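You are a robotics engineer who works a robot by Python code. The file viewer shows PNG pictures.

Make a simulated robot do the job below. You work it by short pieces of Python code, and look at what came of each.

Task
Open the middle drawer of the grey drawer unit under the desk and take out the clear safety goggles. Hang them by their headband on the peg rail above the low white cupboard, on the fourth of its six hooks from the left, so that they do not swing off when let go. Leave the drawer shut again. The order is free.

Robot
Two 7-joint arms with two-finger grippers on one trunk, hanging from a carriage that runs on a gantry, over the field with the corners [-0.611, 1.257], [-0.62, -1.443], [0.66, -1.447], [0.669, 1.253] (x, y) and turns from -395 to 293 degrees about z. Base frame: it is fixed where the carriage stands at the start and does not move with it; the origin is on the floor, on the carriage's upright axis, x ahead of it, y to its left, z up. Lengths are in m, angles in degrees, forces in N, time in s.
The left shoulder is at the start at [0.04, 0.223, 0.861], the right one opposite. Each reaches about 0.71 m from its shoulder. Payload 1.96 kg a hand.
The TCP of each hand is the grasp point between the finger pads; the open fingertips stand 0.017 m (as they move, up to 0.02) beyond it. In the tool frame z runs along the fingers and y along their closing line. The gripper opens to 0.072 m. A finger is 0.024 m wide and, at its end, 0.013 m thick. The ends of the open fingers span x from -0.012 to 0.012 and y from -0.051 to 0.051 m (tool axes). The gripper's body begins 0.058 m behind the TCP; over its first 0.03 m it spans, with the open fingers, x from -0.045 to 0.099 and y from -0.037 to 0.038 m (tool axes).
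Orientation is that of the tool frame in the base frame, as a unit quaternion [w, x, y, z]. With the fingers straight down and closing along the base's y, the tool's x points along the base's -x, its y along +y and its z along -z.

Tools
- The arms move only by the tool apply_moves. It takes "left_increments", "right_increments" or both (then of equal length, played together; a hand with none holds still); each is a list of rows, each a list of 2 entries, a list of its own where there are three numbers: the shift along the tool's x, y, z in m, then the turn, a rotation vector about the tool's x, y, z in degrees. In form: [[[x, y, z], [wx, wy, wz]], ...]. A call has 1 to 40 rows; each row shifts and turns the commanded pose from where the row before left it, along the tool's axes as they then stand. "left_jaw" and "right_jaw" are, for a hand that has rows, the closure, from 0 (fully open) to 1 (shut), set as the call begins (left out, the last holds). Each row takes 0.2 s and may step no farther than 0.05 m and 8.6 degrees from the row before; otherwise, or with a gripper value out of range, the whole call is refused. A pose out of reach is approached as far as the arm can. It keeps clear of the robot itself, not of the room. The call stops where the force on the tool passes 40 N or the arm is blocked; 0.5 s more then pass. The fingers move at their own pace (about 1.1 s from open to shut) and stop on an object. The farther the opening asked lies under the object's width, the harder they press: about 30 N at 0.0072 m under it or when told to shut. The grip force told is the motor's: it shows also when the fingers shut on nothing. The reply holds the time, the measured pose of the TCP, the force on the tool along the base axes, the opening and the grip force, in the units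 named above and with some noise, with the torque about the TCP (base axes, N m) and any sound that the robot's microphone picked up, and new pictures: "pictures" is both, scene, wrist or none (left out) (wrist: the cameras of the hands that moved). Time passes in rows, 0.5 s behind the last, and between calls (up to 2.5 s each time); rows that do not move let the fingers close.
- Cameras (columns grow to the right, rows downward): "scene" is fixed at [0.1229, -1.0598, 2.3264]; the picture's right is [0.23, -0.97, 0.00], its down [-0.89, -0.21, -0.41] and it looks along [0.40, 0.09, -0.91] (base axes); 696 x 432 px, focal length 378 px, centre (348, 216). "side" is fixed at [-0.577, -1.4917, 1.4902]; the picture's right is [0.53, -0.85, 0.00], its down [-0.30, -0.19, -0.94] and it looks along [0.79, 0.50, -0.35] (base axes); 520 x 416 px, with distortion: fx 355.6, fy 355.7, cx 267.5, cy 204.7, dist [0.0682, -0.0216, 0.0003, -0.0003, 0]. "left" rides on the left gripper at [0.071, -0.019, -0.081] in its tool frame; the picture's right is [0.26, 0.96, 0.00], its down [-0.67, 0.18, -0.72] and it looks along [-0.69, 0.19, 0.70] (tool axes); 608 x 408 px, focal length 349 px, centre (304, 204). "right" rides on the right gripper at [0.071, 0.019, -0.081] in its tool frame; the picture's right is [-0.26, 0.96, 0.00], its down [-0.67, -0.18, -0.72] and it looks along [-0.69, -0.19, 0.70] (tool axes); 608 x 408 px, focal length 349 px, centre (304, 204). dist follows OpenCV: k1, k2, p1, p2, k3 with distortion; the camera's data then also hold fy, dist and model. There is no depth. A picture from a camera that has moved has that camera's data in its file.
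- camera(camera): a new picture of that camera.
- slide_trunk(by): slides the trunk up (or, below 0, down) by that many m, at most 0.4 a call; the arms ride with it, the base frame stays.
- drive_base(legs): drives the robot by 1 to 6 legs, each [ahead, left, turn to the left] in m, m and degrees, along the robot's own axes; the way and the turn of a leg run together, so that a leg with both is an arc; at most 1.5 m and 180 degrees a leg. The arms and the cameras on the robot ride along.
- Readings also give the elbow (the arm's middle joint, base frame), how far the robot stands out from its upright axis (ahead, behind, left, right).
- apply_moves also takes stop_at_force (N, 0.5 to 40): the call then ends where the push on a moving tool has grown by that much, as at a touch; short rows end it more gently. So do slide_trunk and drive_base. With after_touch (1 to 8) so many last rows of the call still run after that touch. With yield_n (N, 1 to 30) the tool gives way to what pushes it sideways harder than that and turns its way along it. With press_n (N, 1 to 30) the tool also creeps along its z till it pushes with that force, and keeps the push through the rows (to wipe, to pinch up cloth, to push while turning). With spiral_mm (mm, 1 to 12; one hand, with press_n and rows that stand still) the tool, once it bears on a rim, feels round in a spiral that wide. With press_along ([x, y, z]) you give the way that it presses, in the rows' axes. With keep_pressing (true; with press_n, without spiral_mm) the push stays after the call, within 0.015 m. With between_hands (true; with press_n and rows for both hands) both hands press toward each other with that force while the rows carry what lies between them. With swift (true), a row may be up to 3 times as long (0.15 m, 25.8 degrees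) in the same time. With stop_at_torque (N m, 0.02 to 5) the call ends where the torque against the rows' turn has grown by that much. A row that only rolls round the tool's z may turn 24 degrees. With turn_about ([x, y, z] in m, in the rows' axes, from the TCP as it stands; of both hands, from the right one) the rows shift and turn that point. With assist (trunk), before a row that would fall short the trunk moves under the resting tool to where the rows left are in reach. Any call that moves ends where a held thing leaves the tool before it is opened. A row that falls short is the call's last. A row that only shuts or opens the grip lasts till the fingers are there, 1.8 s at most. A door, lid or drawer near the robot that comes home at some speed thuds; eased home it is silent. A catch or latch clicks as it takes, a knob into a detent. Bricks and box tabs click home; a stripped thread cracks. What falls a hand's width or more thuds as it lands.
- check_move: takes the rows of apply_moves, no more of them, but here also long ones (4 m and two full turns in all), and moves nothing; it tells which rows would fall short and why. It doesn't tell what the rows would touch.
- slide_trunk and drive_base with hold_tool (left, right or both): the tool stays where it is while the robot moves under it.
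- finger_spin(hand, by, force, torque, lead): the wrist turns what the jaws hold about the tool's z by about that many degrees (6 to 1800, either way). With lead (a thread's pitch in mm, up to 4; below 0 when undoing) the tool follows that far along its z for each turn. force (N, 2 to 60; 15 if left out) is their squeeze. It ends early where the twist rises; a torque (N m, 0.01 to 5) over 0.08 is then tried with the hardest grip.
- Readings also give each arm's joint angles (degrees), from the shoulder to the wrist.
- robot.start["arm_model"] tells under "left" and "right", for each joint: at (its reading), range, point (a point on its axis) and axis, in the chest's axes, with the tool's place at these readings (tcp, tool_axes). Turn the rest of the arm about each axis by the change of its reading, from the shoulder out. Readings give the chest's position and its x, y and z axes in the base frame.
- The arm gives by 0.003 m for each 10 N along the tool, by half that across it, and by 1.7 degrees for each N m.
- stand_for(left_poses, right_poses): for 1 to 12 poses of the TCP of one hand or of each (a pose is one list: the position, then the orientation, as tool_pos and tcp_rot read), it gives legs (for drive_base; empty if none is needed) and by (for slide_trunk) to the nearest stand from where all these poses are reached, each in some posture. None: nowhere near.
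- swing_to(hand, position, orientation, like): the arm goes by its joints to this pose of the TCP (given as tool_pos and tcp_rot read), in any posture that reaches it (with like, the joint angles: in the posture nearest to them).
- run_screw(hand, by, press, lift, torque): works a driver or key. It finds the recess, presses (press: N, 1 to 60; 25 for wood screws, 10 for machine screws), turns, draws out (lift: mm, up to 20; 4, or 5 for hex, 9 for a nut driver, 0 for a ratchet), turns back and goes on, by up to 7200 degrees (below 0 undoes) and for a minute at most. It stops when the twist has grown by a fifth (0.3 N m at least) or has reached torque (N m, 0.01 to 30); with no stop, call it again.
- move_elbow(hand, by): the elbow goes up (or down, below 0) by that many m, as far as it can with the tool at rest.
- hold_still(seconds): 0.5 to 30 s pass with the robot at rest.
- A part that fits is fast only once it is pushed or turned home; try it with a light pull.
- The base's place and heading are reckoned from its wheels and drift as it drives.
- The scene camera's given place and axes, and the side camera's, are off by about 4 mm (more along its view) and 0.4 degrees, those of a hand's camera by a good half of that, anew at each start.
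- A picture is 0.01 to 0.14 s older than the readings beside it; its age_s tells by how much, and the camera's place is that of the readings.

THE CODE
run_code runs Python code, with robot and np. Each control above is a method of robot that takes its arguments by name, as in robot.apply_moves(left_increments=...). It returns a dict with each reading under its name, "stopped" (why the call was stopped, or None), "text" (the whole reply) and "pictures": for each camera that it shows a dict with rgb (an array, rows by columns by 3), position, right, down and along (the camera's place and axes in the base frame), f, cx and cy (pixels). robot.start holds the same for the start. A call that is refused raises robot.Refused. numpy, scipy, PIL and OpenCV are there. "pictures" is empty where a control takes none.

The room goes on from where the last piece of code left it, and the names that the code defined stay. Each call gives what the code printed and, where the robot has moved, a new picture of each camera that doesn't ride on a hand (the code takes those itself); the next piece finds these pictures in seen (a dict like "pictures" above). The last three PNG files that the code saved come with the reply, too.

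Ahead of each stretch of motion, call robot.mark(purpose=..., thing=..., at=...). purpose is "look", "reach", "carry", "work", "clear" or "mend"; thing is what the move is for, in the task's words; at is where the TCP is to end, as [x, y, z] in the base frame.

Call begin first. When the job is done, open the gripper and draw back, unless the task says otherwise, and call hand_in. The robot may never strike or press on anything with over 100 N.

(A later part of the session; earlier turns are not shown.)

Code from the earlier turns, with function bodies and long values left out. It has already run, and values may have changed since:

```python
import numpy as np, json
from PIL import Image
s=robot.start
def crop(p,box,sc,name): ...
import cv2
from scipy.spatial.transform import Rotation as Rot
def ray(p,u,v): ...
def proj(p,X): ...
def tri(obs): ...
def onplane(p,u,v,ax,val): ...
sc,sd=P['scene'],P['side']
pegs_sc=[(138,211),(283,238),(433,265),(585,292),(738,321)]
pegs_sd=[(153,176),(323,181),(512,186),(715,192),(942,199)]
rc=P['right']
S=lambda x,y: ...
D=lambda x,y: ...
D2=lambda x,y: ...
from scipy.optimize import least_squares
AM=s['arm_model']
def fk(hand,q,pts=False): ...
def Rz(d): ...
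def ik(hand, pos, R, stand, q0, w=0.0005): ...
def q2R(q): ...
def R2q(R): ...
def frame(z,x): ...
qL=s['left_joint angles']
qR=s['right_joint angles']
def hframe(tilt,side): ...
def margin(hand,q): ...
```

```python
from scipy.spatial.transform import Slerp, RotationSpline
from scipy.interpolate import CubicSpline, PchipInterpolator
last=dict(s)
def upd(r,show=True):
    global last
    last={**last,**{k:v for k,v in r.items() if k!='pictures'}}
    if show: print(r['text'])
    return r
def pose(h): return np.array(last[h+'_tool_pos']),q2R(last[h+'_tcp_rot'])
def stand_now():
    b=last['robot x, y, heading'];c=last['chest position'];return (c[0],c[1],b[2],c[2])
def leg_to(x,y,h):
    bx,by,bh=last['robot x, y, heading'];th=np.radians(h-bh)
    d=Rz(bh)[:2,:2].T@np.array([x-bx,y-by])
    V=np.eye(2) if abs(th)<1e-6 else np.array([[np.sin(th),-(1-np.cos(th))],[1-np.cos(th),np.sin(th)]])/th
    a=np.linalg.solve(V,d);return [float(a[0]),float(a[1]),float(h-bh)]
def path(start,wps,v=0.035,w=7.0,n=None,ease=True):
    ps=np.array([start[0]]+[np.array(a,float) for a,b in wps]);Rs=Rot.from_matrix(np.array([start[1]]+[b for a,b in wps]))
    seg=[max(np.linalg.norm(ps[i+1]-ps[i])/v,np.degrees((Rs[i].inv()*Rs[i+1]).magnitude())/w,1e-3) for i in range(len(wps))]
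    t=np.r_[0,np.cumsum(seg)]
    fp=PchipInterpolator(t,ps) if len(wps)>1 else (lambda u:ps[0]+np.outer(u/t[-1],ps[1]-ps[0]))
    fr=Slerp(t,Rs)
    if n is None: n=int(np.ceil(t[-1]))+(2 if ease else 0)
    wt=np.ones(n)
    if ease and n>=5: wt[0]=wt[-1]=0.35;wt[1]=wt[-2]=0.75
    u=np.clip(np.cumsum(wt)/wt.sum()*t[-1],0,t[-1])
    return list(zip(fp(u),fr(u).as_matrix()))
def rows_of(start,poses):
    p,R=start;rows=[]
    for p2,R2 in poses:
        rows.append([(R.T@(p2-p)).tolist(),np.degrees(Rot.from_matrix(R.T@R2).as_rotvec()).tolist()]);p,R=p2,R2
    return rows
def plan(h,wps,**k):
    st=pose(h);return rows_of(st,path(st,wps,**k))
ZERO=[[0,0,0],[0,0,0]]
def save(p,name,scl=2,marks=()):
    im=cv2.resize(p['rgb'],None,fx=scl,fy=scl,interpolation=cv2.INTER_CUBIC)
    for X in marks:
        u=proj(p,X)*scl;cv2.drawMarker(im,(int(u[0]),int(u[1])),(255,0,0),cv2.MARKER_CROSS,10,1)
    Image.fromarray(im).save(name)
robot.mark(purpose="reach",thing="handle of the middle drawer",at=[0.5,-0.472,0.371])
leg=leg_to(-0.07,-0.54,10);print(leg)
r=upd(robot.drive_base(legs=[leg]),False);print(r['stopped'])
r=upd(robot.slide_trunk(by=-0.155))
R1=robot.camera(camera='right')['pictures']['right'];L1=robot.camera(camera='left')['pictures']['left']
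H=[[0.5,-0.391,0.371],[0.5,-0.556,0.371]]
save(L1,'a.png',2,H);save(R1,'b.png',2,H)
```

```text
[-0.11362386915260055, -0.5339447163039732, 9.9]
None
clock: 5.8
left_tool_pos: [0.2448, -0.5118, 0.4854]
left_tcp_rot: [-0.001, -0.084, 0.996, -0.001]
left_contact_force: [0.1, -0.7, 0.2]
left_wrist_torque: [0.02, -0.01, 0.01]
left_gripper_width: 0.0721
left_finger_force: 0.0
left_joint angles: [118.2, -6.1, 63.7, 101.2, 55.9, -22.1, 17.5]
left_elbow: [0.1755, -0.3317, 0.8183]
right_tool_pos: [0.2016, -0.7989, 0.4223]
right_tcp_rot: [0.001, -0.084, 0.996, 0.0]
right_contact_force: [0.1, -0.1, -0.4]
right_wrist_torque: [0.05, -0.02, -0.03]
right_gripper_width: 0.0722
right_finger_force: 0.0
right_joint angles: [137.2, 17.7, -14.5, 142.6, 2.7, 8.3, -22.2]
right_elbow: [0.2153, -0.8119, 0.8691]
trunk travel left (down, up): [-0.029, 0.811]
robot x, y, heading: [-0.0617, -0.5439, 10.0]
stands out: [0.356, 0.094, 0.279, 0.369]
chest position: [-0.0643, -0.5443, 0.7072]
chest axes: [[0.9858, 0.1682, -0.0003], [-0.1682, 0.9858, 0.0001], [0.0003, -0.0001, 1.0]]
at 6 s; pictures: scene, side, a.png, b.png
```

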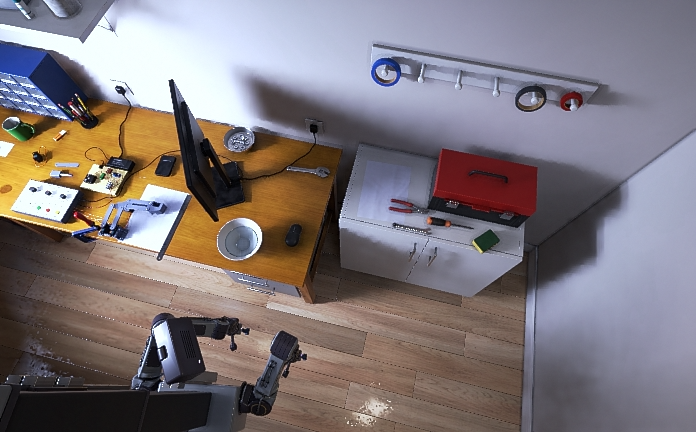

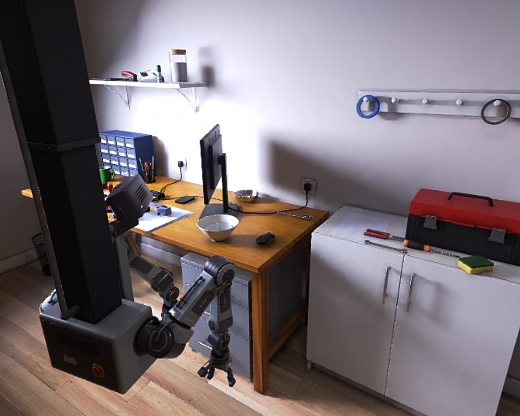

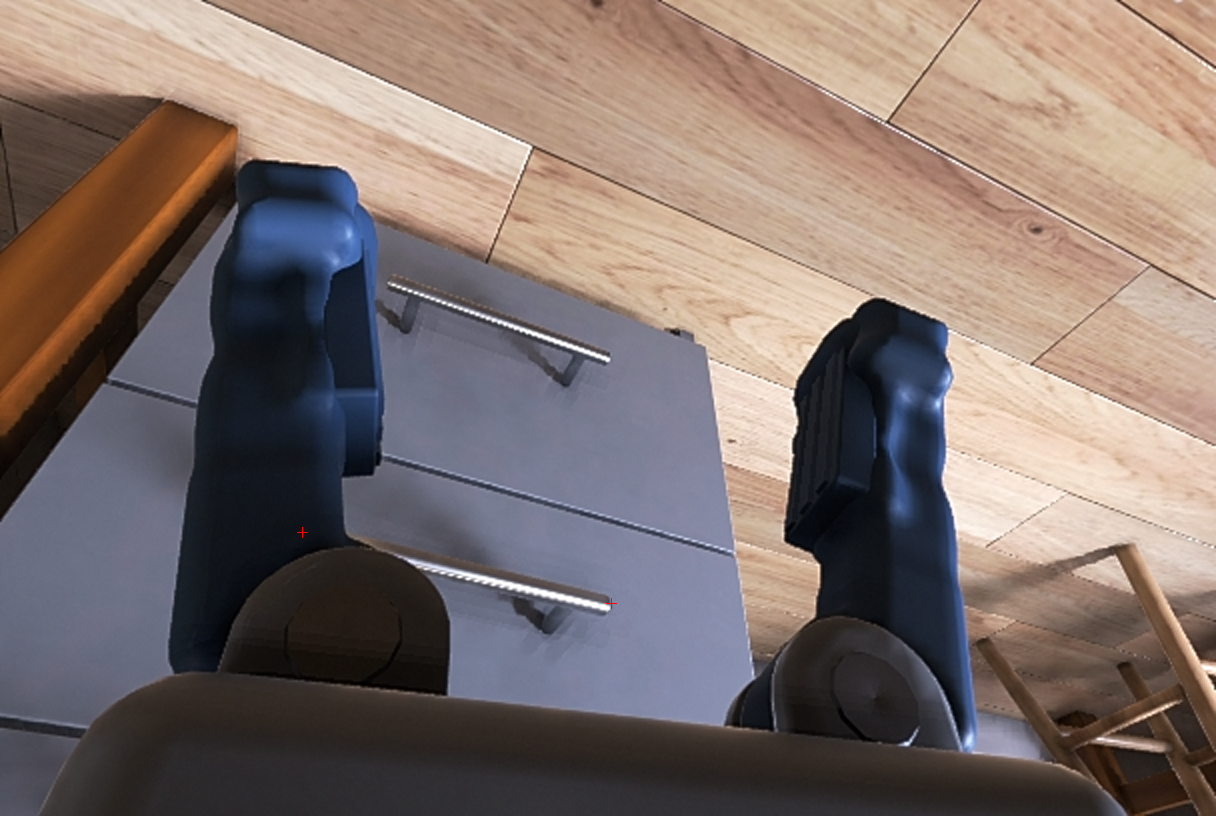

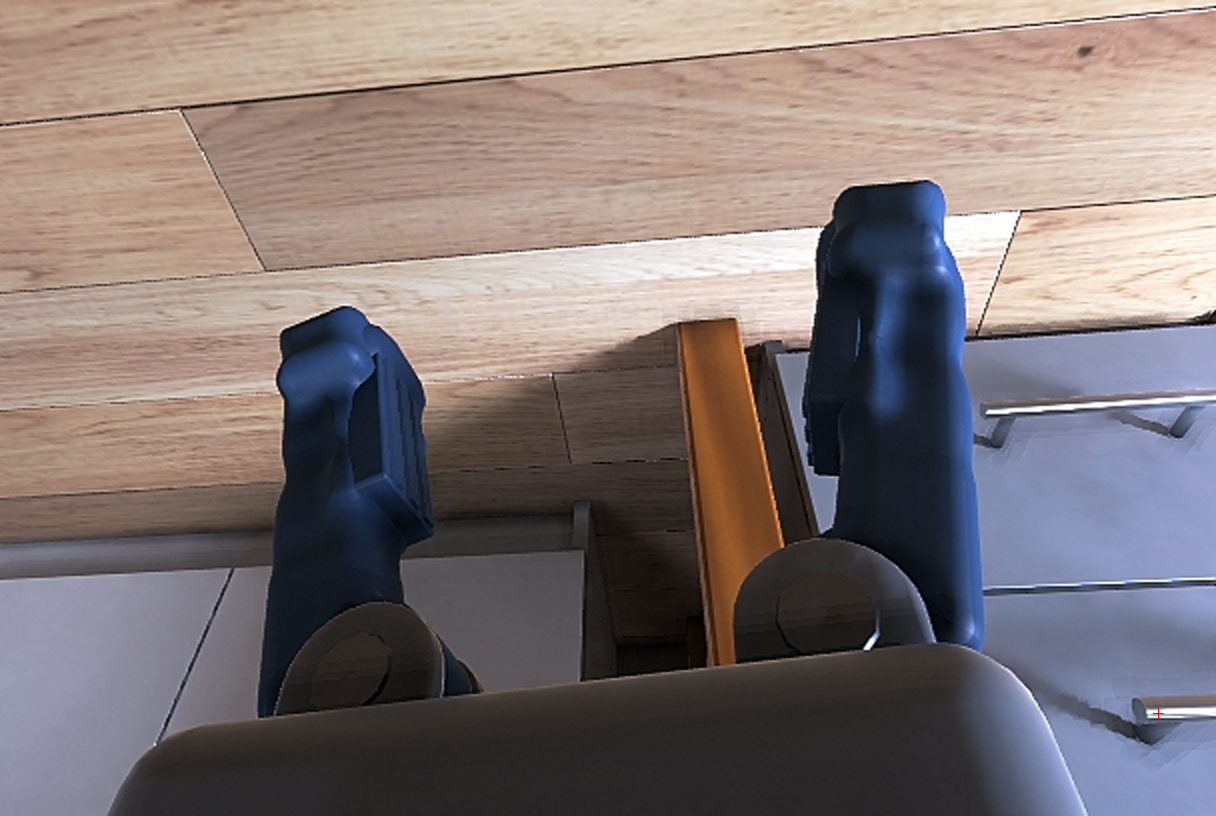

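```python
print(tri([(L1,305,302),(rc,180+440/4,90+622/4)]), tri([(L1,305,302),(rc,180+440/4,90+622/4),D(208,381)]))
print('post base',tri([(L1,547/2,625/2),(rc,180+415/4,90+695/4)]))
print('bot R',tri([(L1,388/2,282/2),(R1,983/2,410/2)]),'bot L',tri([(L1,610/2,358/2),(rc,180+453/4,90+248/4)]))
print('bot post R base',tri([(L1,405/2,328/2),(R1,994/2,444/2)]))
print('seam low L',tri([(L1,733/2,553/2),(rc,180+776/4,90+451/4)]))
print('mid R',onplane(R1,1140/2,711/2,0,0.5))
print('seam',onplane(R1,1100/2,586/2,0,0.54),onplane(L1,40/2,727/2,0,0.54),onplane(L1,108/2,382/2,0,0.54))
Rh=hframe(30,-1);G=np.array([0.501,-0.472,0.371])
rows=plan('left',[(G-Rh[:,2]*0.07,Rh)])
print(len(rows));print(robot.check_move(left_increments=rows+[[[0,0,0.07],[0,0,0]],[(Rh.T@[-0.2,0,0]).tolist(),[0,0,0]],[(Rh.T@[-0.1,0,0]).tolist(),[0,0,0]],[(Rh.T@[-0.04,0,0]).tolist(),[0,0,0]],[(Rh.T@[-0.04,0,0]).tolist(),[0,0,0]]])['text'])
```

```text
(array([ 0.502 , -0.3912,  0.371 ]), [0.0009, 0.0009]) (array([ 0.5004, -0.3913,  0.3714]), [0.0005, 0.0016, 0.0012])
post base (array([ 0.5427, -0.4129,  0.3692]), [0.0008, 0.0008])
bot R (array([ 0.5075, -0.5596,  0.1573]), [0.0005, 0.0005]) bot L (array([ 0.501 , -0.3914,  0.1667]), [0.0014, 0.0014])
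bot post R base (array([ 0.5472, -0.5394,  0.1549]), [0.0006, 0.0006])
seam low L (array([ 0.5427, -0.2721,  0.2823]), [0.0012, 0.0012])
mid R [ 0.5    -0.5641  0.3695]
seam [ 0.54   -0.5251  0.28  ] [ 0.54   -0.626   0.4596] [ 0.54   -0.6805  0.2828]
16
left hand would fall short: row 21 (row 21: joint 6 at its end (1 is at the shoulder); short by 0.019 m and 0.0 degrees; another posture of the arm reaches the last pose; with assist the robot looks for a place from which the rows are in reach)
at 6 s; pictures: scene, side
```

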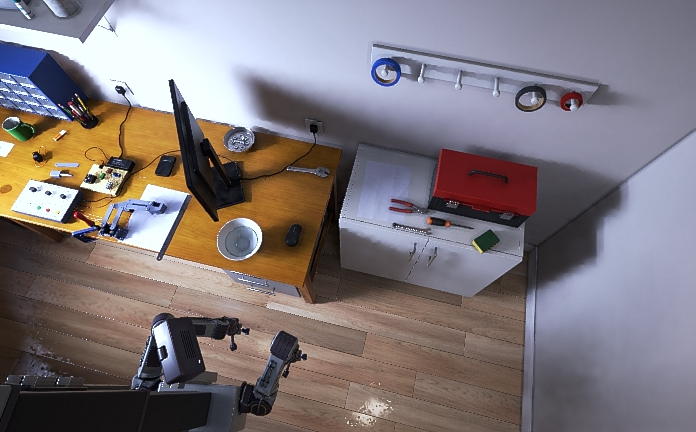

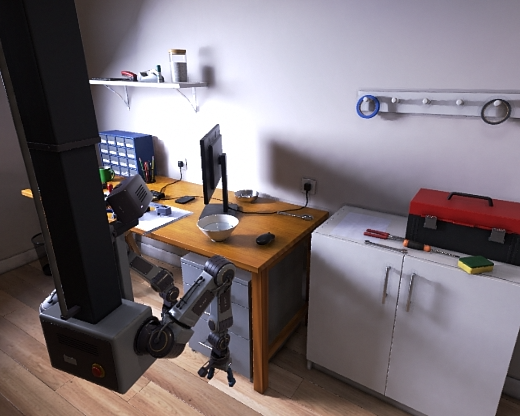

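```python
G=np.array([0.502,-0.476,0.370])
robot.mark(purpose="reach",thing="handle of the middle drawer",at=G.tolist())
rows=plan('left',[(G-Rh[:,2]*0.055,Rh)])
r=upd(robot.apply_moves(left_increments=rows,left_jaw=0.4,pictures='wrist'))
L2=r['pictures']['left']
save(L2,'a.png',2,[[0.502,y,0.370] for y in(-0.391,-0.43,-0.476,-0.52,-0.563)])
```

```text
clock: 9.6
left_tool_pos: [0.455, -0.4753, 0.396]
left_tcp_rot: [-0.353, 0.614, -0.611, 0.354]
left_contact_force: [-0.4, 0.6, -0.4]
left_wrist_torque: [-0.01, 0.0, 0.0]
left_gripper_width: 0.0429
left_finger_force: 0.0
left_joint angles: [83.7, -1.8, 53.6, 73.0, 23.8, 50.3, 55.3]
left_elbow: [0.1967, -0.3068, 0.6619]
right_tool_pos: [0.2026, -0.7988, 0.421]
right_tcp_rot: [0.001, -0.084, 0.996, 0.0]
right_contact_force: [0.3, -1.0, 0.7]
right_wrist_torque: [-0.03, 0.01, -0.02]
right_gripper_width: 0.0722
right_finger_force: 0.1
right_joint angles: [136.8, 17.8, -14.4, 142.4, 2.6, 8.4, -22.2]
right_elbow: [0.2127, -0.8117, 0.8659]
left joints allow a turn about the tool's z of: [270.0, -250.0]
trunk travel left (down, up): [-0.029, 0.811]
robot x, y, heading: [-0.0617, -0.5439, 10.0]
stands out: [0.56, 0.094, 0.284, 0.369]
chest position: [-0.0638, -0.5444, 0.7076]
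chest axes: [[0.9858, 0.1682, 0.0], [-0.1682, 0.9858, 0.0], [0.0, 0.0, 1.0]]
at 10 s; pictures: scene, side, a.png
```

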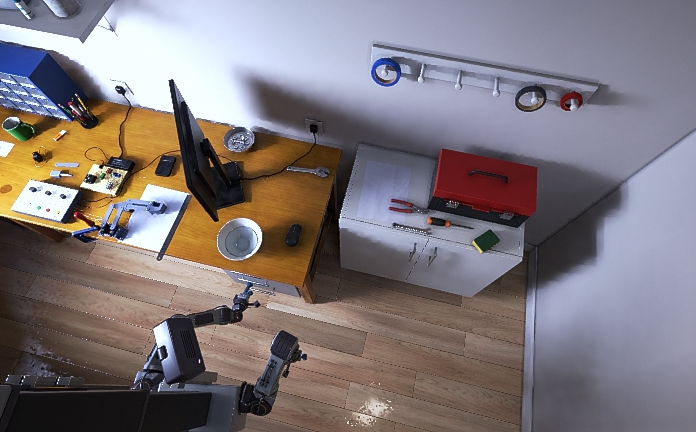

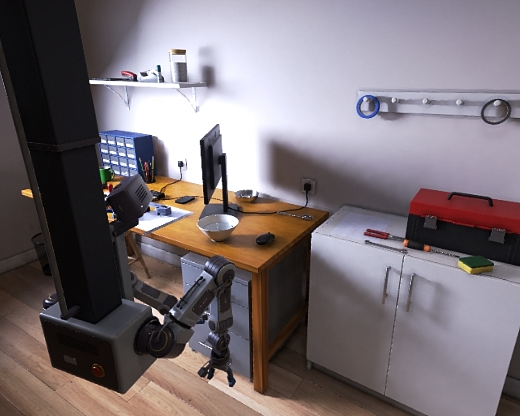

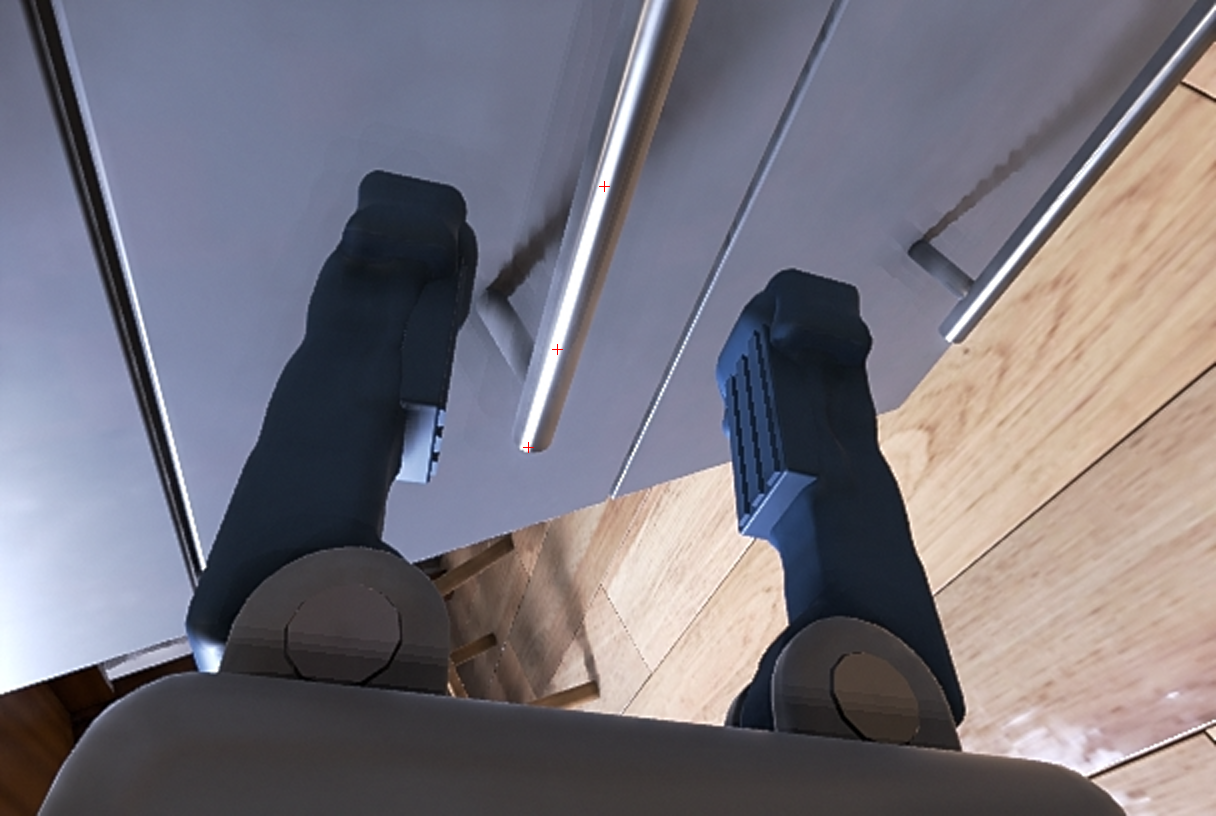

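```python
G=np.array([0.501,-0.476,0.370])
r=upd(robot.apply_moves(left_increments=plan('left',[(G,Rh)],v=0.018)),False);print(r['stopped'],r['left_tool_pos'],r['left_contact_force'])
r=upd(robot.apply_moves(left_increments=[ZERO],left_jaw=1.0),False);print(r['stopped'],r['left_tool_pos'],r['left_contact_force'],r['left_gripper_width'],r['left_finger_force'])
Gshut=pose('left')[0].copy()
if 0.006<r['left_gripper_width']<0.02:
    p,R=pose('left');T=p+[-0.30,0,0]
    robot.mark(purpose="work",thing="middle drawer (pull open)",at=T.tolist())
    r=upd(robot.apply_moves(left_increments=plan('left',[(T,R)],v=0.02),yield_n=10,pictures='wrist'))
    R2=robot.camera(camera='right')['pictures']['right'];save(R2,'a.png')
    SC2=robot.camera(camera='scene')['pictures']['scene'];crop(SC2,(170,250,330,370),7,'b.png')
```

```text
None [0.5014, -0.476, 0.3709] [0.8, 0.0, 0.2]
None [0.5029, -0.476, 0.3694] [4.1, -0.9, -1.7] 0.0051 29.2
at 12 s; pictures: scene, side
```

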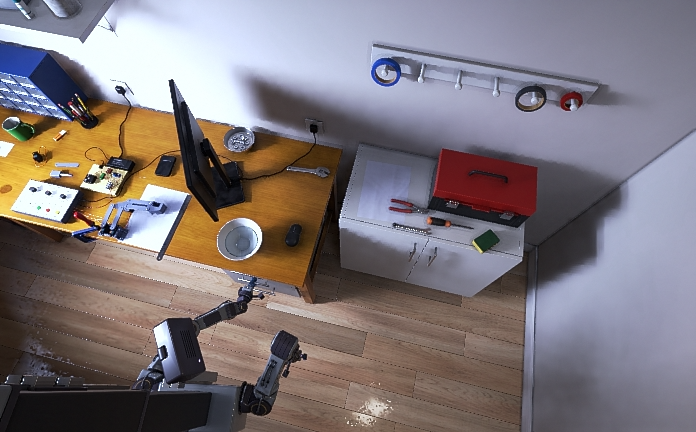

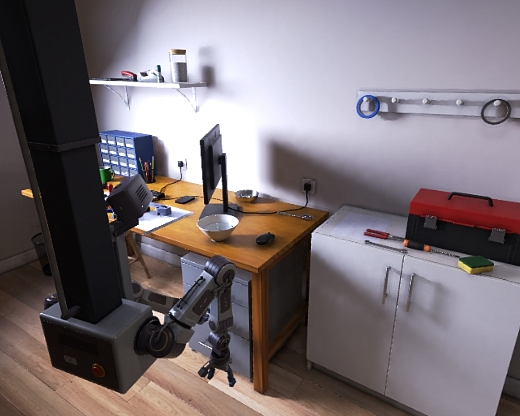

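```python
L3=robot.camera(camera='left')['pictures']['left'];save(L3,'a.png',2,[pose('left')[0]])
print(last['left_gripper_width'])
```

```text
0.0051
at 12 s; pictures: a.png
```

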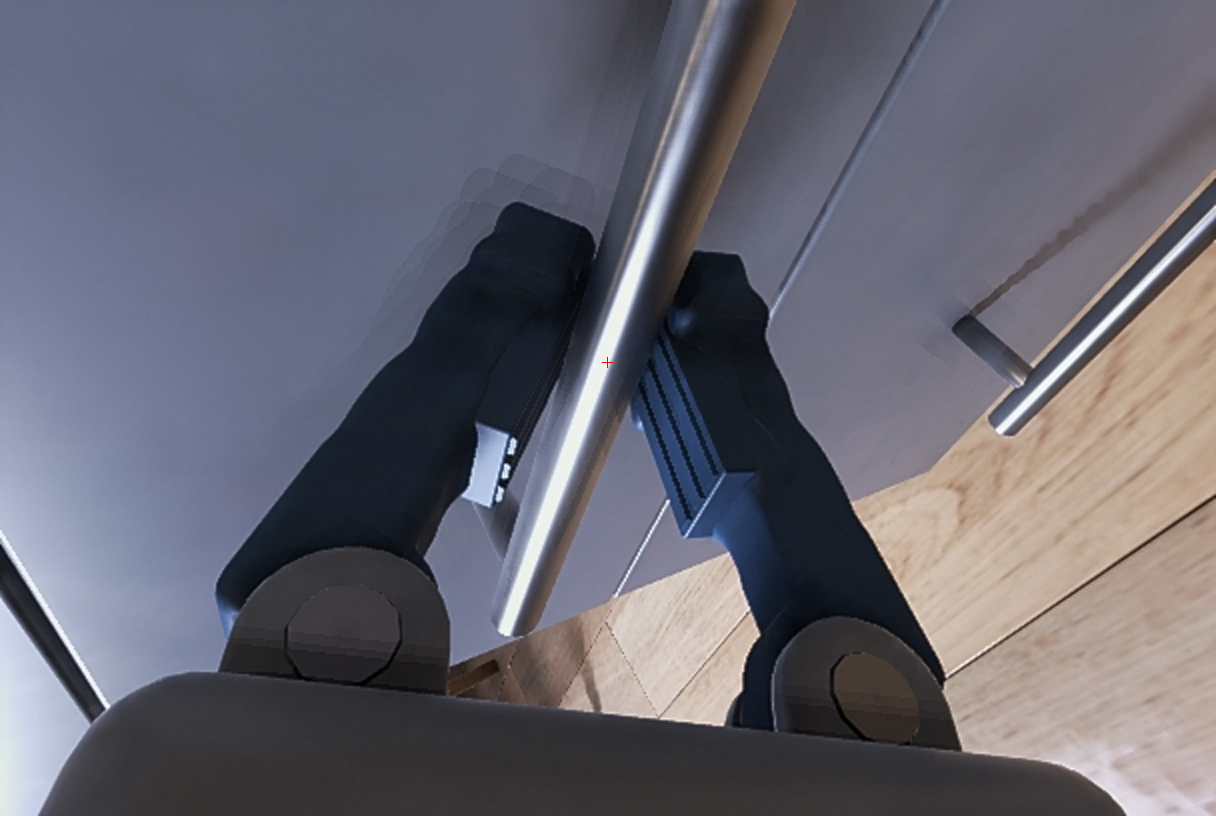

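```python
p,R=pose('left');T=p+[-0.32,0,0]
robot.mark(purpose="work",thing="middle drawer (pull open)",at=T.tolist())
r=upd(robot.apply_moves(left_increments=plan('left',[(T,R)],v=0.02),yield_n=10,pictures='wrist'))
R2=robot.camera(camera='right')['pictures']['right'];save(R2,'a.png')
SC2=robot.camera(camera='scene')['pictures']['scene'];crop(SC2,(170,250,330,370),7,'b.png')
```

```text
clock: 16.7
left_tool_pos: [0.1834, -0.4749, 0.369]
left_tcp_rot: [0.356, -0.611, 0.612, -0.354]
left_contact_force: [3.6, -0.6, -0.8]
left_wrist_torque: [-0.05, -0.05, 0.11]
left_gripper_width: 0.0051
left_finger_force: 28.7
left_joint angles: [63.2, 7.3, 50.4, 120.3, 25.0, 107.7, 57.6]
left_elbow: [0.1597, -0.2705, 0.5744]
right_tool_pos: [0.2035, -0.7976, 0.4219]
right_tcp_rot: [0.001, -0.084, 0.996, 0.0]
right_contact_force: [0.1, -0.8, 0.0]
right_wrist_torque: [0.01, -0.03, 0.0]
right_gripper_width: 0.0722
right_finger_force: 0.0
right_joint angles: [136.7, 17.8, -14.4, 142.4, 2.6, 8.5, -22.2]
right_elbow: [0.2098, -0.811, 0.8676]
left joints allow a turn about the tool's z of: [220.0, -100.0]
trunk travel left (down, up): [-0.029, 0.811]
robot x, y, heading: [-0.0617, -0.5439, 10.0]
stands out: [0.341, 0.094, 0.305, 0.369]
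chest position: [-0.0628, -0.5451, 0.7074]
chest axes: [[0.9858, 0.1682, 0.0007], [-0.1682, 0.9858, -0.0002], [-0.0007, 0.0001, 1.0]]
at 17 s; pictures: scene, side, a.png, b.png
```

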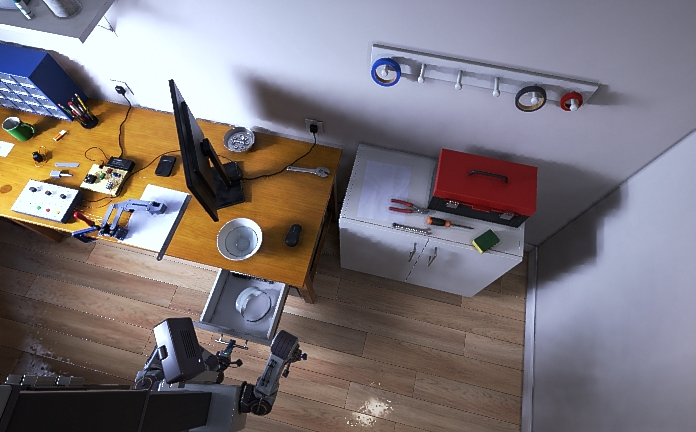

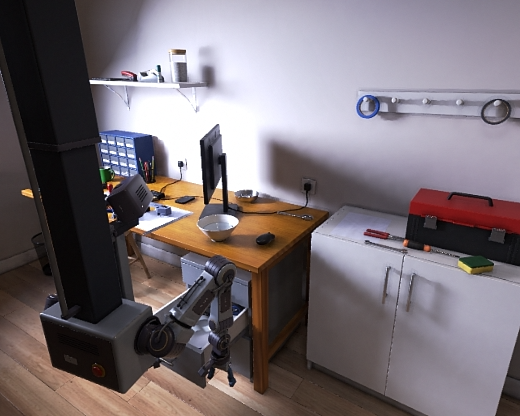

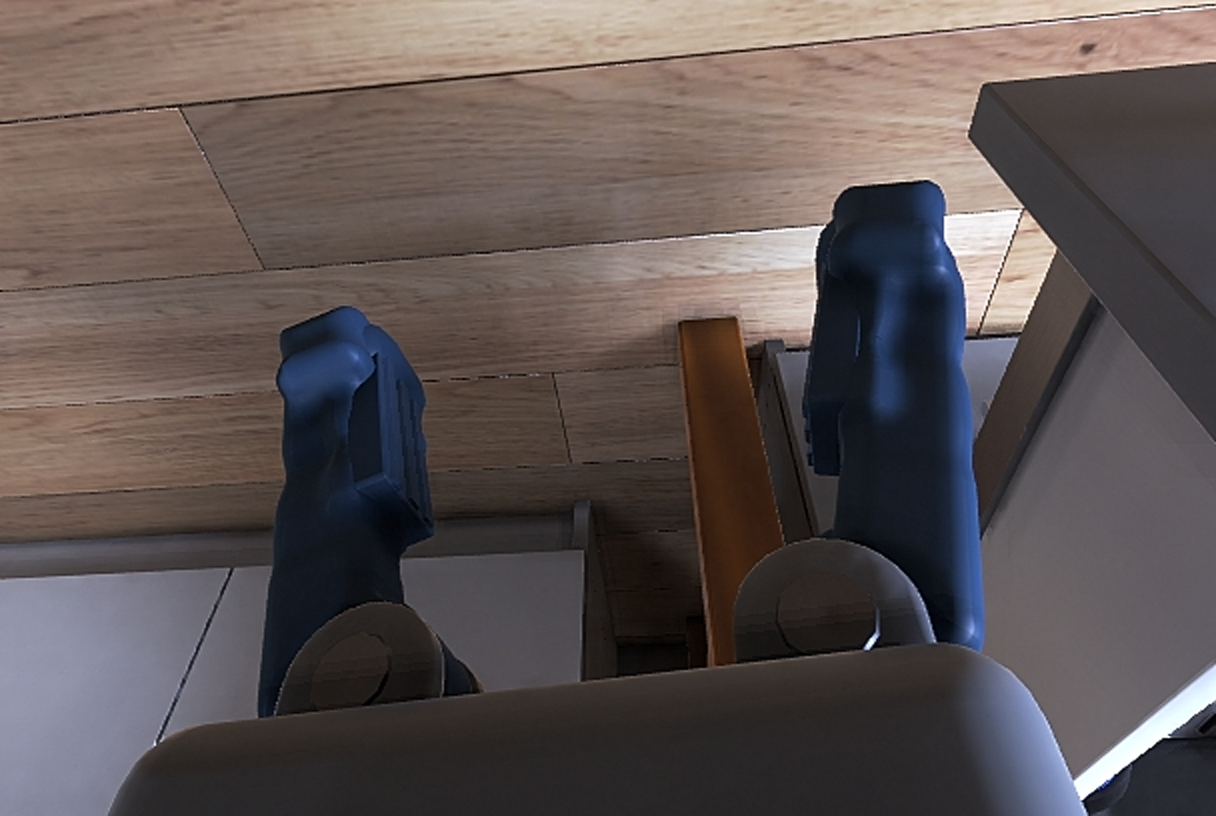

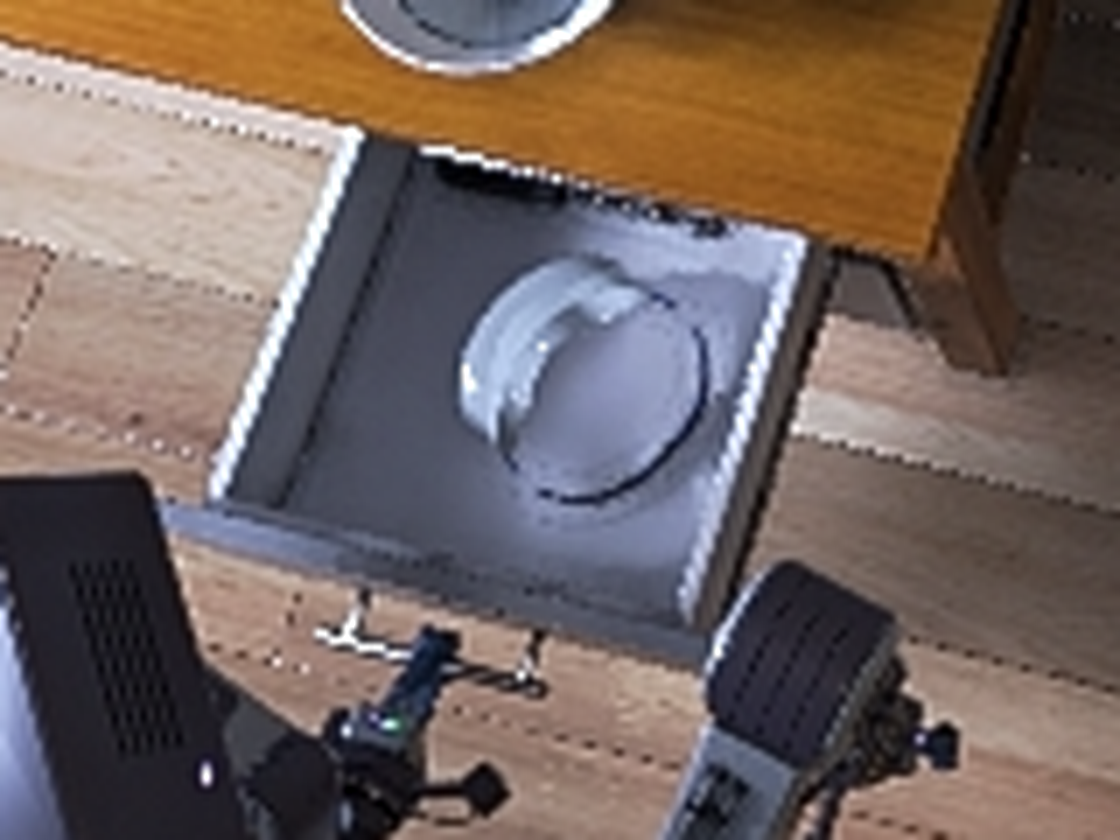

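```python
# average some still frames for less grain
def avgpic(cam,n=6):
    ps=[robot.camera(camera=cam)['pictures'][cam] for i in range(n)]
    p=dict(ps[-1]);p['rgb']=np.mean([q['rgb'].astype(float) for q in ps],0).round().astype(np.uint8);return p
SC2=avgpic('scene');SD2=avgpic('side',4)
def rotcam(p,rv,dp=(0,0,0)):
    Rm=Rot.from_rotvec(rv).as_matrix();q=dict(p)
    for k in('right','down','along'):q[k]=Rm@p[k]
    q['position']=p['position']+np.array(dp);return q
known=[([0.502,-0.391,0.370],S(304,308)[1:]),([0.502,-0.563,0.370],S(552,366)[1:]),([0.503,-0.391,0.161],S(376,385)[1:]),([0.503,-0.563,0.161],S(606,440)[1:]),
([0.1825,-0.391,0.370],(170+314/7,250+633/7)),([0.1825,-0.563,0.370],(170+548/7,250+689/7))]
for X,u in known: print(proj(sc,X)-u)
pegobs=[((350+a[0]/4,20+a[1]/4),(340+b[0]/6,70+b[1]/6)) for a,b in zip(pegs_sc,pegs_sd)]
pairs=pegobs+[(S(826,375)[1:],D2(491,243)[1:]),((340,217),(312,233)),((240,239),(218,224))]
knownD=[([0.502,-0.391,0.370],D(208,381)[1:]),([0.502,-0.563,0.370],D(484,499)[1:]),([0.503,-0.391,0.161],D(238,722)[1:]),([0.503,-0.563,0.161],D(493,850)[1:])]
def res(x):
    a=rotcam(sc,x[0:3],x[3:6]);b=rotcam(sd,x[6:9],x[9:12]);o=[]
    for X,u in known:o+=list((proj(a,X)-u)/0.6)
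    for X,u in knownD:o+=list((proj(b,X)-u)/0.6)
    for u,v in pairs:
        X,_=tri([(a,*u),(b,*v)]);o+=list((proj(a,X)-u)/0.6)+list((proj(b,X)-v)/0.6)
    return np.r_[o,x[0:3]/0.005,x[3:6]/0.004,x[6:9]/0.005,x[9:12]/0.004]
cal=least_squares(res,np.zeros(12),diff_step=1e-4,x_scale=0.005).x;print(np.degrees(cal[0:3]),cal[3:6],np.degrees(cal[6:9]),cal[9:12])
fixsc=lambda p:rotcam(p,cal[0:3],cal[3:6]);fixsd=lambda p:rotcam(p,cal[6:9],cal[9:12])
scc,sdc=fixsc(sc),fixsd(sd)
for u,v in pegobs: print(tri([(scc,*u),(sdc,*v)]))
C=lambda x,y,z:onplane(scc,170+x/7,250+y/7,2,z)
for n,(x,y,z) in dict(bandback=(660,465,0.33),b2=(705,370,0.33),b3=(575,500,0.33),endA=(505,445,0.33),endB=(645,292,0.33),lensmid=(495,305,0.36),nose=(560,335,0.33),wallR=(745,420,0.43),wallL=(290,300,0.43),floorL=(350,320,0.30),frontTop=(450,580,0.46)).items(): print(n,C(x,y,z))
crop(SC2,(225,278,285,332),18,'a.png');crop(SD2,(150,270,270,400),7,'b.png')
```

```text
[ 3.1577 -0.1853]
[ 3.2368 -0.0984]
[ 3.5158 -0.5456]
[ 3.1837 -0.6595]
[ 4.2339 -0.521 ]
[ 3.8376 -0.141 ]
[-0.3963 -0.183  -0.026 ] [-0.0005 -0.0018 -0.0006] [ 0.0199 -0.0027 -0.019 ] [ 0.0012 -0.0004 -0.0001]
(array([ 1.0967, -0.9677,  1.361 ]), [0.0002, 0.0002])
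(array([ 1.0957, -1.0921,  1.3613]), [0.0001, 0.0001])
(array([ 1.0957, -1.2183,  1.3616]), [0.0005, 0.0005])
(array([ 1.0958, -1.3428,  1.3616]), [0.0003, 0.0003])
(array([ 1.0955, -1.4678,  1.3608]), [0.0003, 0.0003])
bandback [ 0.3521 -0.5792  0.33  ]
b2 [ 0.4262 -0.5899  0.33  ]
b3 [ 0.3138 -0.5266  0.33  ]
endA [ 0.3397 -0.4632  0.33  ]
endB [ 0.4719 -0.5275  0.33  ]
lensmid [ 0.4317 -0.4301  0.36  ]
nose [ 0.4262 -0.4757  0.33  ]
wallR [ 0.3839 -0.6518  0.43  ]
wallL [ 0.3904 -0.3084  0.43  ]
floorL [ 0.4048 -0.307   0.3   ]
frontTop [ 0.2318 -0.4965  0.46  ]
at 17 s; pictures: a.png, b.png
```

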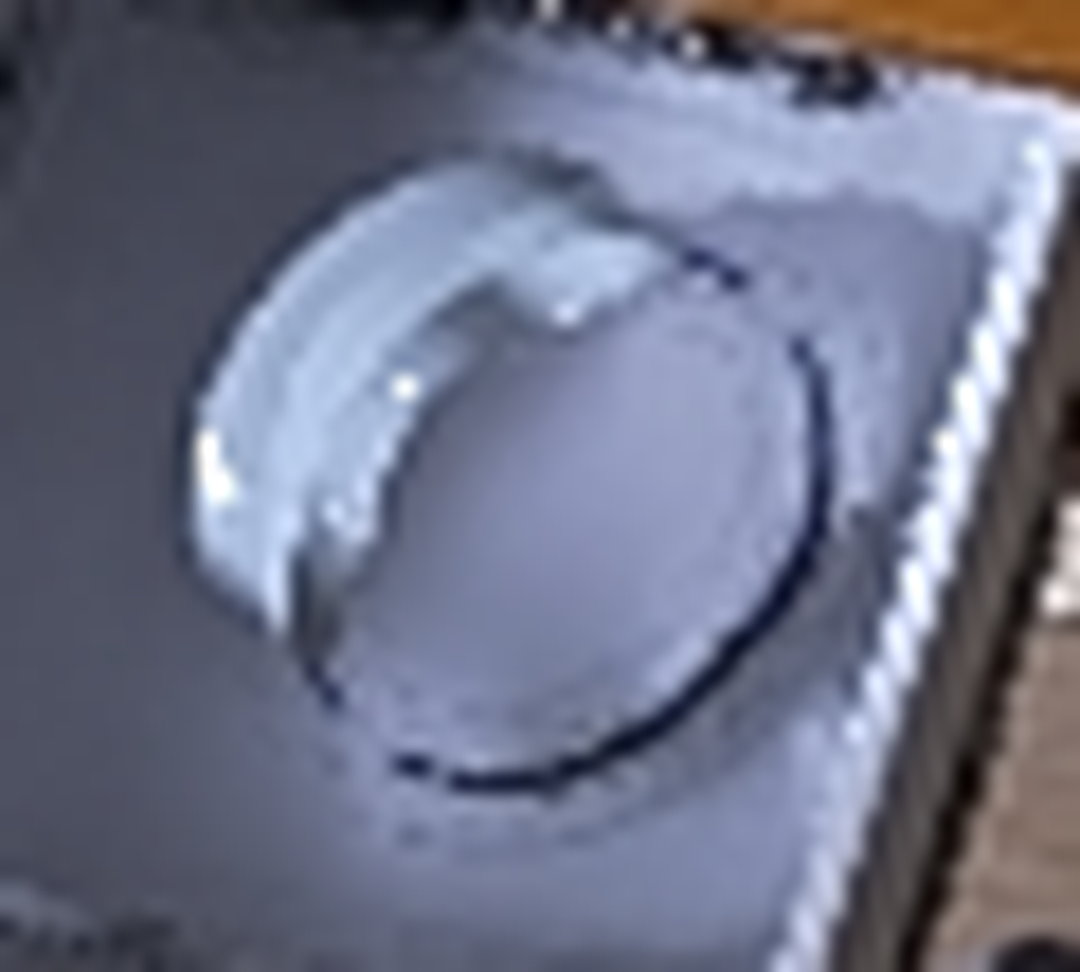

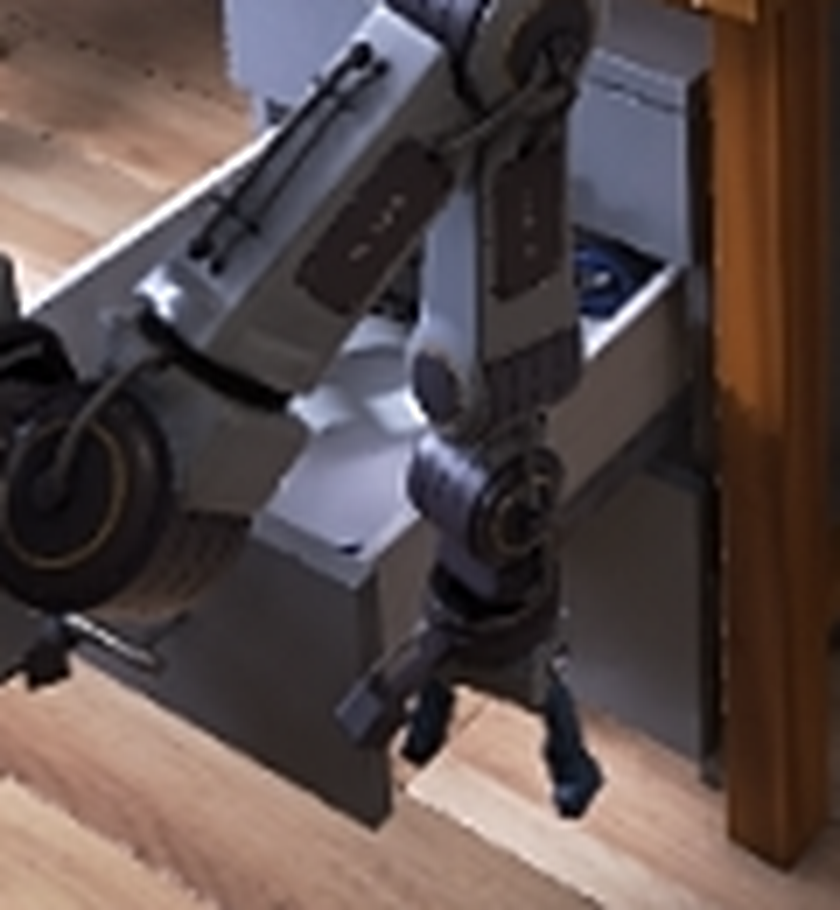

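```python
st=stand_now();print(st)
def gframe(az,tx=0,ty=0):
    # fingers down, tool y along az; tx: fingers lean toward az ; ty: lean about closing line
    y=np.array([np.cos(np.radians(az)),np.sin(np.radians(az)),0]);z=np.array([0,0,-1.]);R=np.c_[np.cross(y,z),y,z]
    return R@Rot.from_euler('x',-tx,degrees=True).as_matrix()@Rot.from_euler('y',-ty,degrees=True).as_matrix()
qR=last['right_joint angles'];qL=last['left_joint angles']
Gg=np.array([0.42,-0.452,0.345])
for dz in(0,-0.028):
  for tx,ty in[(0,0),(5,0),(10,0),(15,0),(0,15),(0,25),(5,15),(10,15),(20,0)]:
    R=gframe(62,tx,ty);q,e,a,ps=ik('right',Gg,R,(st[0],st[1],st[2],st[3]+dz),qR)
    print(dz,tx,ty,R[:,2].round(2),q.round(0),round(e,3),round(a,1),'elbow',ps[3].round(2),'wrist',ps[5].round(2))
for st2 in[(-0.03,-0.54,20,0.70),(-0.02,-0.55,25,0.70),(-0.03,-0.52,20,0.70),(-0.02,-0.53,15,0.70),(-0.01,-0.56,25,0.70)]:
    q,e,a,ps=ik('right',Gg,gframe(62),st2,qR);print(st2,'R',q.round(0),round(e,3),round(a,1),ps[3].round(2))
    q,e,a,ps=ik('right',Gg+[-0.03,0,0.2],gframe(62),st2,q);print('   Rup',q.round(0),round(e,3),round(a,1),ps[3].round(2))
    q=qL
    for x in(0.183,0.35,0.503):
        q,e,a,ps=ik('left',[x,-0.476,0.37],Rh,st2,q);print('   L',x,q.round(0),round(e,3),round(a,1))
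```

```text
(-0.0628, -0.5451, 10.0, 0.7074)
0 0 0 [ 0.  0. -1.] [ 86. -22.  21.  35.  28. -44.  36.] 0.013 4.3 elbow [ 0.23 -0.61  0.67] wrist [ 0.41 -0.48  0.52]
0 5 0 [ 0.04  0.08 -1.  ] [ 85. -22.  22.  33.  27. -43.  37.] 0.005 1.5 elbow [ 0.23 -0.61  0.66] wrist [ 0.41 -0.47  0.52]
0 10 0 [ 0.08  0.15 -0.98] [ 89. -21.  19.  41.  17. -38.  45.] 0.0 0.0 elbow [ 0.23 -0.62  0.68] wrist [ 0.41 -0.48  0.52]
0 15 0 [ 0.12  0.23 -0.97] [ 91. -16.  25.  49.  17. -28.  42.] 0.0 0.0 elbow [ 0.24 -0.63  0.69] wrist [ 0.4  -0.49  0.51]
0 0 15 [ 0.23 -0.12 -0.97] [ 81. -22.  51.  31.  60.  -9.  10.] 0.016 5.0 elbow [ 0.22 -0.6   0.65] wrist [ 0.37 -0.46  0.52]
0 0 25 [ 0.37 -0.2  -0.91] [ 61. -21. 124.  19.  38.  67. -57.] 0.0 0.0 elbow [ 0.2  -0.61  0.61] wrist [ 0.36 -0.42  0.5 ]
0 5 15 [ 0.27 -0.05 -0.96] [ 80. -22.  51.  30.  58.  -9.  11.] 0.007 2.3 elbow [ 0.22 -0.6   0.65] wrist [ 0.37 -0.46  0.51]
0 10 15 [ 0.31  0.03 -0.95] [ 85. -22.  38.  40.  46. -15.  27.] 0.0 0.0 elbow [ 0.22 -0.61  0.67] wrist [ 0.37 -0.46  0.51]
0 20 0 [ 0.16  0.3  -0.94] [ 92. -12.  28.  56.  15. -20.  40.] 0.0 0.0 elbow [ 0.25 -0.65  0.69] wrist [ 0.39 -0.5   0.51]
-0.028 0 0 [ 0.  0. -1.] [ 91. -22.  24.  38.  32. -46.  35.] 0.01 3.4 elbow [ 0.23 -0.61  0.66] wrist [ 0.41 -0.47  0.52]
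-0.028 5 0 [ 0.04  0.08 -1.  ] [ 90. -22.  25.  36.  31. -44.  35.] 0.002 0.6 elbow [ 0.23 -0.61  0.65] wrist [ 0.41 -0.47  0.52]
-0.028 10 0 [ 0.08  0.15 -0.98] [ 95. -19.  22.  48.  19. -37.  45.] 0.0 0.0 elbow [ 0.24 -0.62  0.68] wrist [ 0.41 -0.48  0.52]
-0.028 15 0 [ 0.12  0.23 -0.97] [ 97. -15.  27.  55.  18. -28.  43.] 0.0 0.0 elbow [ 0.25 -0.64  0.69] wrist [ 0.4  -0.49  0.51]
-0.028 0 15 [ 0.23 -0.12 -0.97] [ 85. -22.  53.  33.  63. -11.  10.] 0.012 4.1 elbow [ 0.22 -0.6   0.64] wrist [ 0.37 -0.45  0.51]
-0.028 0 25 [ 0.37 -0.2  -0.91] [ 67. -22. 122.  18.  52.  65. -45.] 0.0 0.0 elbow [ 0.21 -0.6   0.6 ] wrist [ 0.36 -0.42  0.5 ]
-0.028 5 15 [ 0.27 -0.05 -0.96] [ 85. -22.  52.  32.  61. -10.  12.] 0.004 1.3 elbow [ 0.22 -0.6   0.64] wrist [ 0.37 -0.45  0.51]
-0.028 10 15 [ 0.31  0.03 -0.95] [ 95. -22.  32.  51.  41. -19.  37.] 0.0 0.0 elbow [ 0.23 -0.61  0.67] wrist [ 0.37 -0.46  0.51]
-0.028 20 0 [ 0.16  0.3  -0.94] [ 98. -11.  29.  61.  16. -20.  42.] 0.0 0.0 elbow [ 0.25 -0.65  0.69] wrist [ 0.39 -0.5   0.51]
(-0.03, -0.54, 20, 0.7) R [100. -11.  23.  65.  25. -33.  49.] 0.0 0.0 [ 0.3  -0.59  0.72]
   Rup [134.  -5.  36.  88.  33. -46.  53.] 0.0 0.0 [ 0.26 -0.63  0.86]
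   L 0.183 [ 63.   0.  50. 121.  28. 107.  56.] 0.0 0.0
   L 0.35 [78. -4. 54. 96. 22. 72. 52.] 0.0 0.0
   L 0.503 [ 73. -19.  53.  45.  15.  37.  41.] 0.0 0.0
(-0.02, -0.55, 25, 0.7) R [102.  -6.  24.  73.  25. -28.  52.] 0.0 0.0 [ 0.33 -0.59  0.73]
   Rup [137.   0.  36.  94.  33. -43.  56.] 0.0 0.0 [ 0.28 -0.64  0.87]
   L 0.183 [ 66.  -2.  47. 122.  30. 105.  59.] 0.0 0.0
   L 0.35 [81. -8. 51. 96. 22. 70. 55.] 0.0 0.0
   L 0.503 [ 72. -22.  53.  43.  13.  34.  37.] 0.0 0.0
(-0.03, -0.52, 20, 0.7) R [102.  -8.  23.  70.  24. -30.  48.] 0.0 0.0 [ 0.31 -0.58  0.73]
   Rup [136.  -1.  35.  92.  32. -44.  52.] 0.0 0.0 [ 0.26 -0.63  0.87]
   L 0.183 [ 60.  -2.  52. 118.  27. 107.  53.] 0.0 0.0
   L 0.35 [75. -6. 57. 93. 23. 73. 49.] 0.0 0.0
   L 0.503 [ 70. -22.  57.  40.  14.  37.  36.] 0.0 0.0
(-0.02, -0.53, 15, 0.7) R [ 99. -16.  23.  62.  25. -34.  48.] 0.0 0.0 [ 0.29 -0.59  0.71]
   Rup [134.  -8.  38.  86.  32. -47.  52.] 0.0 0.0 [ 0.25 -0.63  0.86]
   L 0.183 [ 59.   2.  50. 122.  25. 113.  55.] 0.0 0.0
   L 0.35 [ 74.   2.  57. 100.  24.  79.  51.] 0.0 0.0
   L 0.503 [ 75. -10.  57.  58.  16.  46.  41.] 0.0 0.0
(-0.01, -0.56, 25, 0.7) R [102.  -8.  25.  73.  26. -27.  54.] 0.0 0.0 [ 0.33 -0.59  0.73]
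   Rup [136.  -1.  38.  94.  34. -43.  58.] 0.0 0.0 [ 0.29 -0.64  0.87]
   L 0.183 [ 66.  -2.  45. 124.  30. 106.  61.] 0.0 0.0
   L 0.35 [82. -7. 49. 99. 22. 71. 57.] 0.0 0.0
   L 0.503 [ 77. -21.  47.  51.  15.  36.  47.] 0.0 0.0
at 17 s; pictures: none, as the robot has not moved
```

```python
Rg=gframe(62,10,3)
p0,R0=pose('right')
sl=Slerp([0,1],Rot.from_matrix([R0,Rg]))
wps=[([0.245,-0.765,0.505],sl(0.2).as_matrix()),([0.315,-0.62,0.525],sl(0.7).as_matrix()),([0.375,-0.495,0.485],Rg)]
ps_=path(pose('right'),wps,v=0.035);rows=rows_of(pose('right'),ps_)
q=qR
for p,R in ps_:
    q,e,a,J=ik('right',p,R,st,q);print(p.round(3),round(e,3),q.round(0),J[3].round(2),J[5].round(2))
c=robot.check_move(right_increments=rows);print(c['text'])
if 'short' not in c['text'] or 'no row' in c['text']:
    robot.mark(purpose="reach",thing="clear safety goggles",at=Gg.tolist())
    r=upd(robot.apply_moves(right_increments=rows,pictures='wrist'))
    R3=avgpic('right',3);save(R3,'a.png',2)
```

```text
[ 0.208 -0.796  0.435] 0.001 [118. -22. -47. 143. -51.   6. -18.] [ 0.23 -0.64  0.81] [ 0.21 -0.8   0.61]
[ 0.219 -0.79   0.462] 0.002 [128. -22. -45. 143. -47.  -1. -14.] [ 0.21 -0.64  0.84] [ 0.22 -0.79  0.63]
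[ 0.233 -0.778  0.491] 0.0 [139. -22. -40. 143. -42.  -9.  -9.] [ 0.18 -0.65  0.88] [ 0.23 -0.78  0.66]
[ 0.247 -0.763  0.506] 0.0 [145. -22. -35. 141. -39. -13.  -2.] [ 0.16 -0.65  0.9 ] [ 0.24 -0.77  0.68]
[ 0.261 -0.741  0.513] 0.0 [148. -22. -29. 138. -37. -15.   8.] [ 0.15 -0.65  0.9 ] [ 0.26 -0.75  0.69]
[ 0.276 -0.711  0.518] 0.0 [151. -22. -21. 135. -34. -17.  19.] [ 0.14 -0.65  0.91] [ 0.27 -0.72  0.69]
[ 0.29  -0.677  0.522] 0.0 [153. -22. -14. 130. -32. -19.  30.] [ 0.13 -0.64  0.91] [ 0.28 -0.69  0.69]
[ 0.304 -0.643  0.524] 0.0 [153. -22.  -7. 125. -29. -20.  41.] [ 0.13 -0.64  0.91] [ 0.29 -0.66  0.7 ]
[ 0.318 -0.613  0.525] 0.0 [152. -22.  -3. 119. -26. -22.  49.] [ 0.14 -0.64  0.91] [ 0.3  -0.63  0.7 ]
[ 0.332 -0.584  0.521] 0.0 [149. -22.   1. 113. -23. -23.  56.] [ 0.14 -0.63  0.9 ] [ 0.32 -0.6   0.69]
[ 0.346 -0.555  0.513] 0.0 [145. -22.   5. 106. -19. -25.  61.] [ 0.16 -0.63  0.89] [ 0.33 -0.57  0.68]
[ 0.36  -0.526  0.501] 0.0 [139. -22.   9.  99. -14. -27.  65.] [ 0.17 -0.63  0.87] [ 0.34 -0.55  0.67]
[ 0.37  -0.505  0.49 ] 0.0 [135. -22.  11.  93. -10. -28.  67.] [ 0.18 -0.62  0.86] [ 0.35 -0.53  0.66]
[ 0.375 -0.495  0.485] 0.0 [132. -22.  13.  90.  -8. -29.  68.] [ 0.19 -0.62  0.85] [ 0.35 -0.52  0.66]
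every row is in reach
clock: 19.9
left_tool_pos: [0.1829, -0.4759, 0.3684]
left_tcp_rot: [0.356, -0.611, 0.613, -0.353]
left_contact_force: [2.7, 1.0, 0.4]
left_wrist_torque: [0.01, 0.01, 0.13]
left_gripper_width: 0.0051
left_finger_force: 28.9
left_joint angles: [63.1, 7.4, 50.4, 120.4, 25.0, 107.6, 57.5]
left_elbow: [0.1561, -0.2675, 0.5771]
right_tool_pos: [0.3743, -0.4944, 0.4826]
right_tcp_rot: [0.046, 0.245, 0.965, 0.077]
right_contact_force: [-0.1, -0.3, -0.2]
right_wrist_torque: [0.04, 0.0, -0.02]
right_gripper_width: 0.0722
right_finger_force: 0.1
right_joint angles: [129.2, -14.2, 24.3, 89.1, 9.7, -28.7, 57.8]
right_elbow: [0.2108, -0.6473, 0.8476]
right joints allow a turn about the tool's z of: [150.0, -60.0]
trunk travel left (down, up): [-0.029, 0.811]
robot x, y, heading: [-0.0617, -0.5439, 10.0]
stands out: [0.483, 0.094, 0.306, 0.285]
chest position: [-0.0633, -0.545, 0.7074]
chest axes: [[0.9858, 0.1682, 0.0004], [-0.1682, 0.9858, -0.0001], [-0.0004, 0.0, 1.0]]
at 20 s; pictures: scene, side, a.png
```

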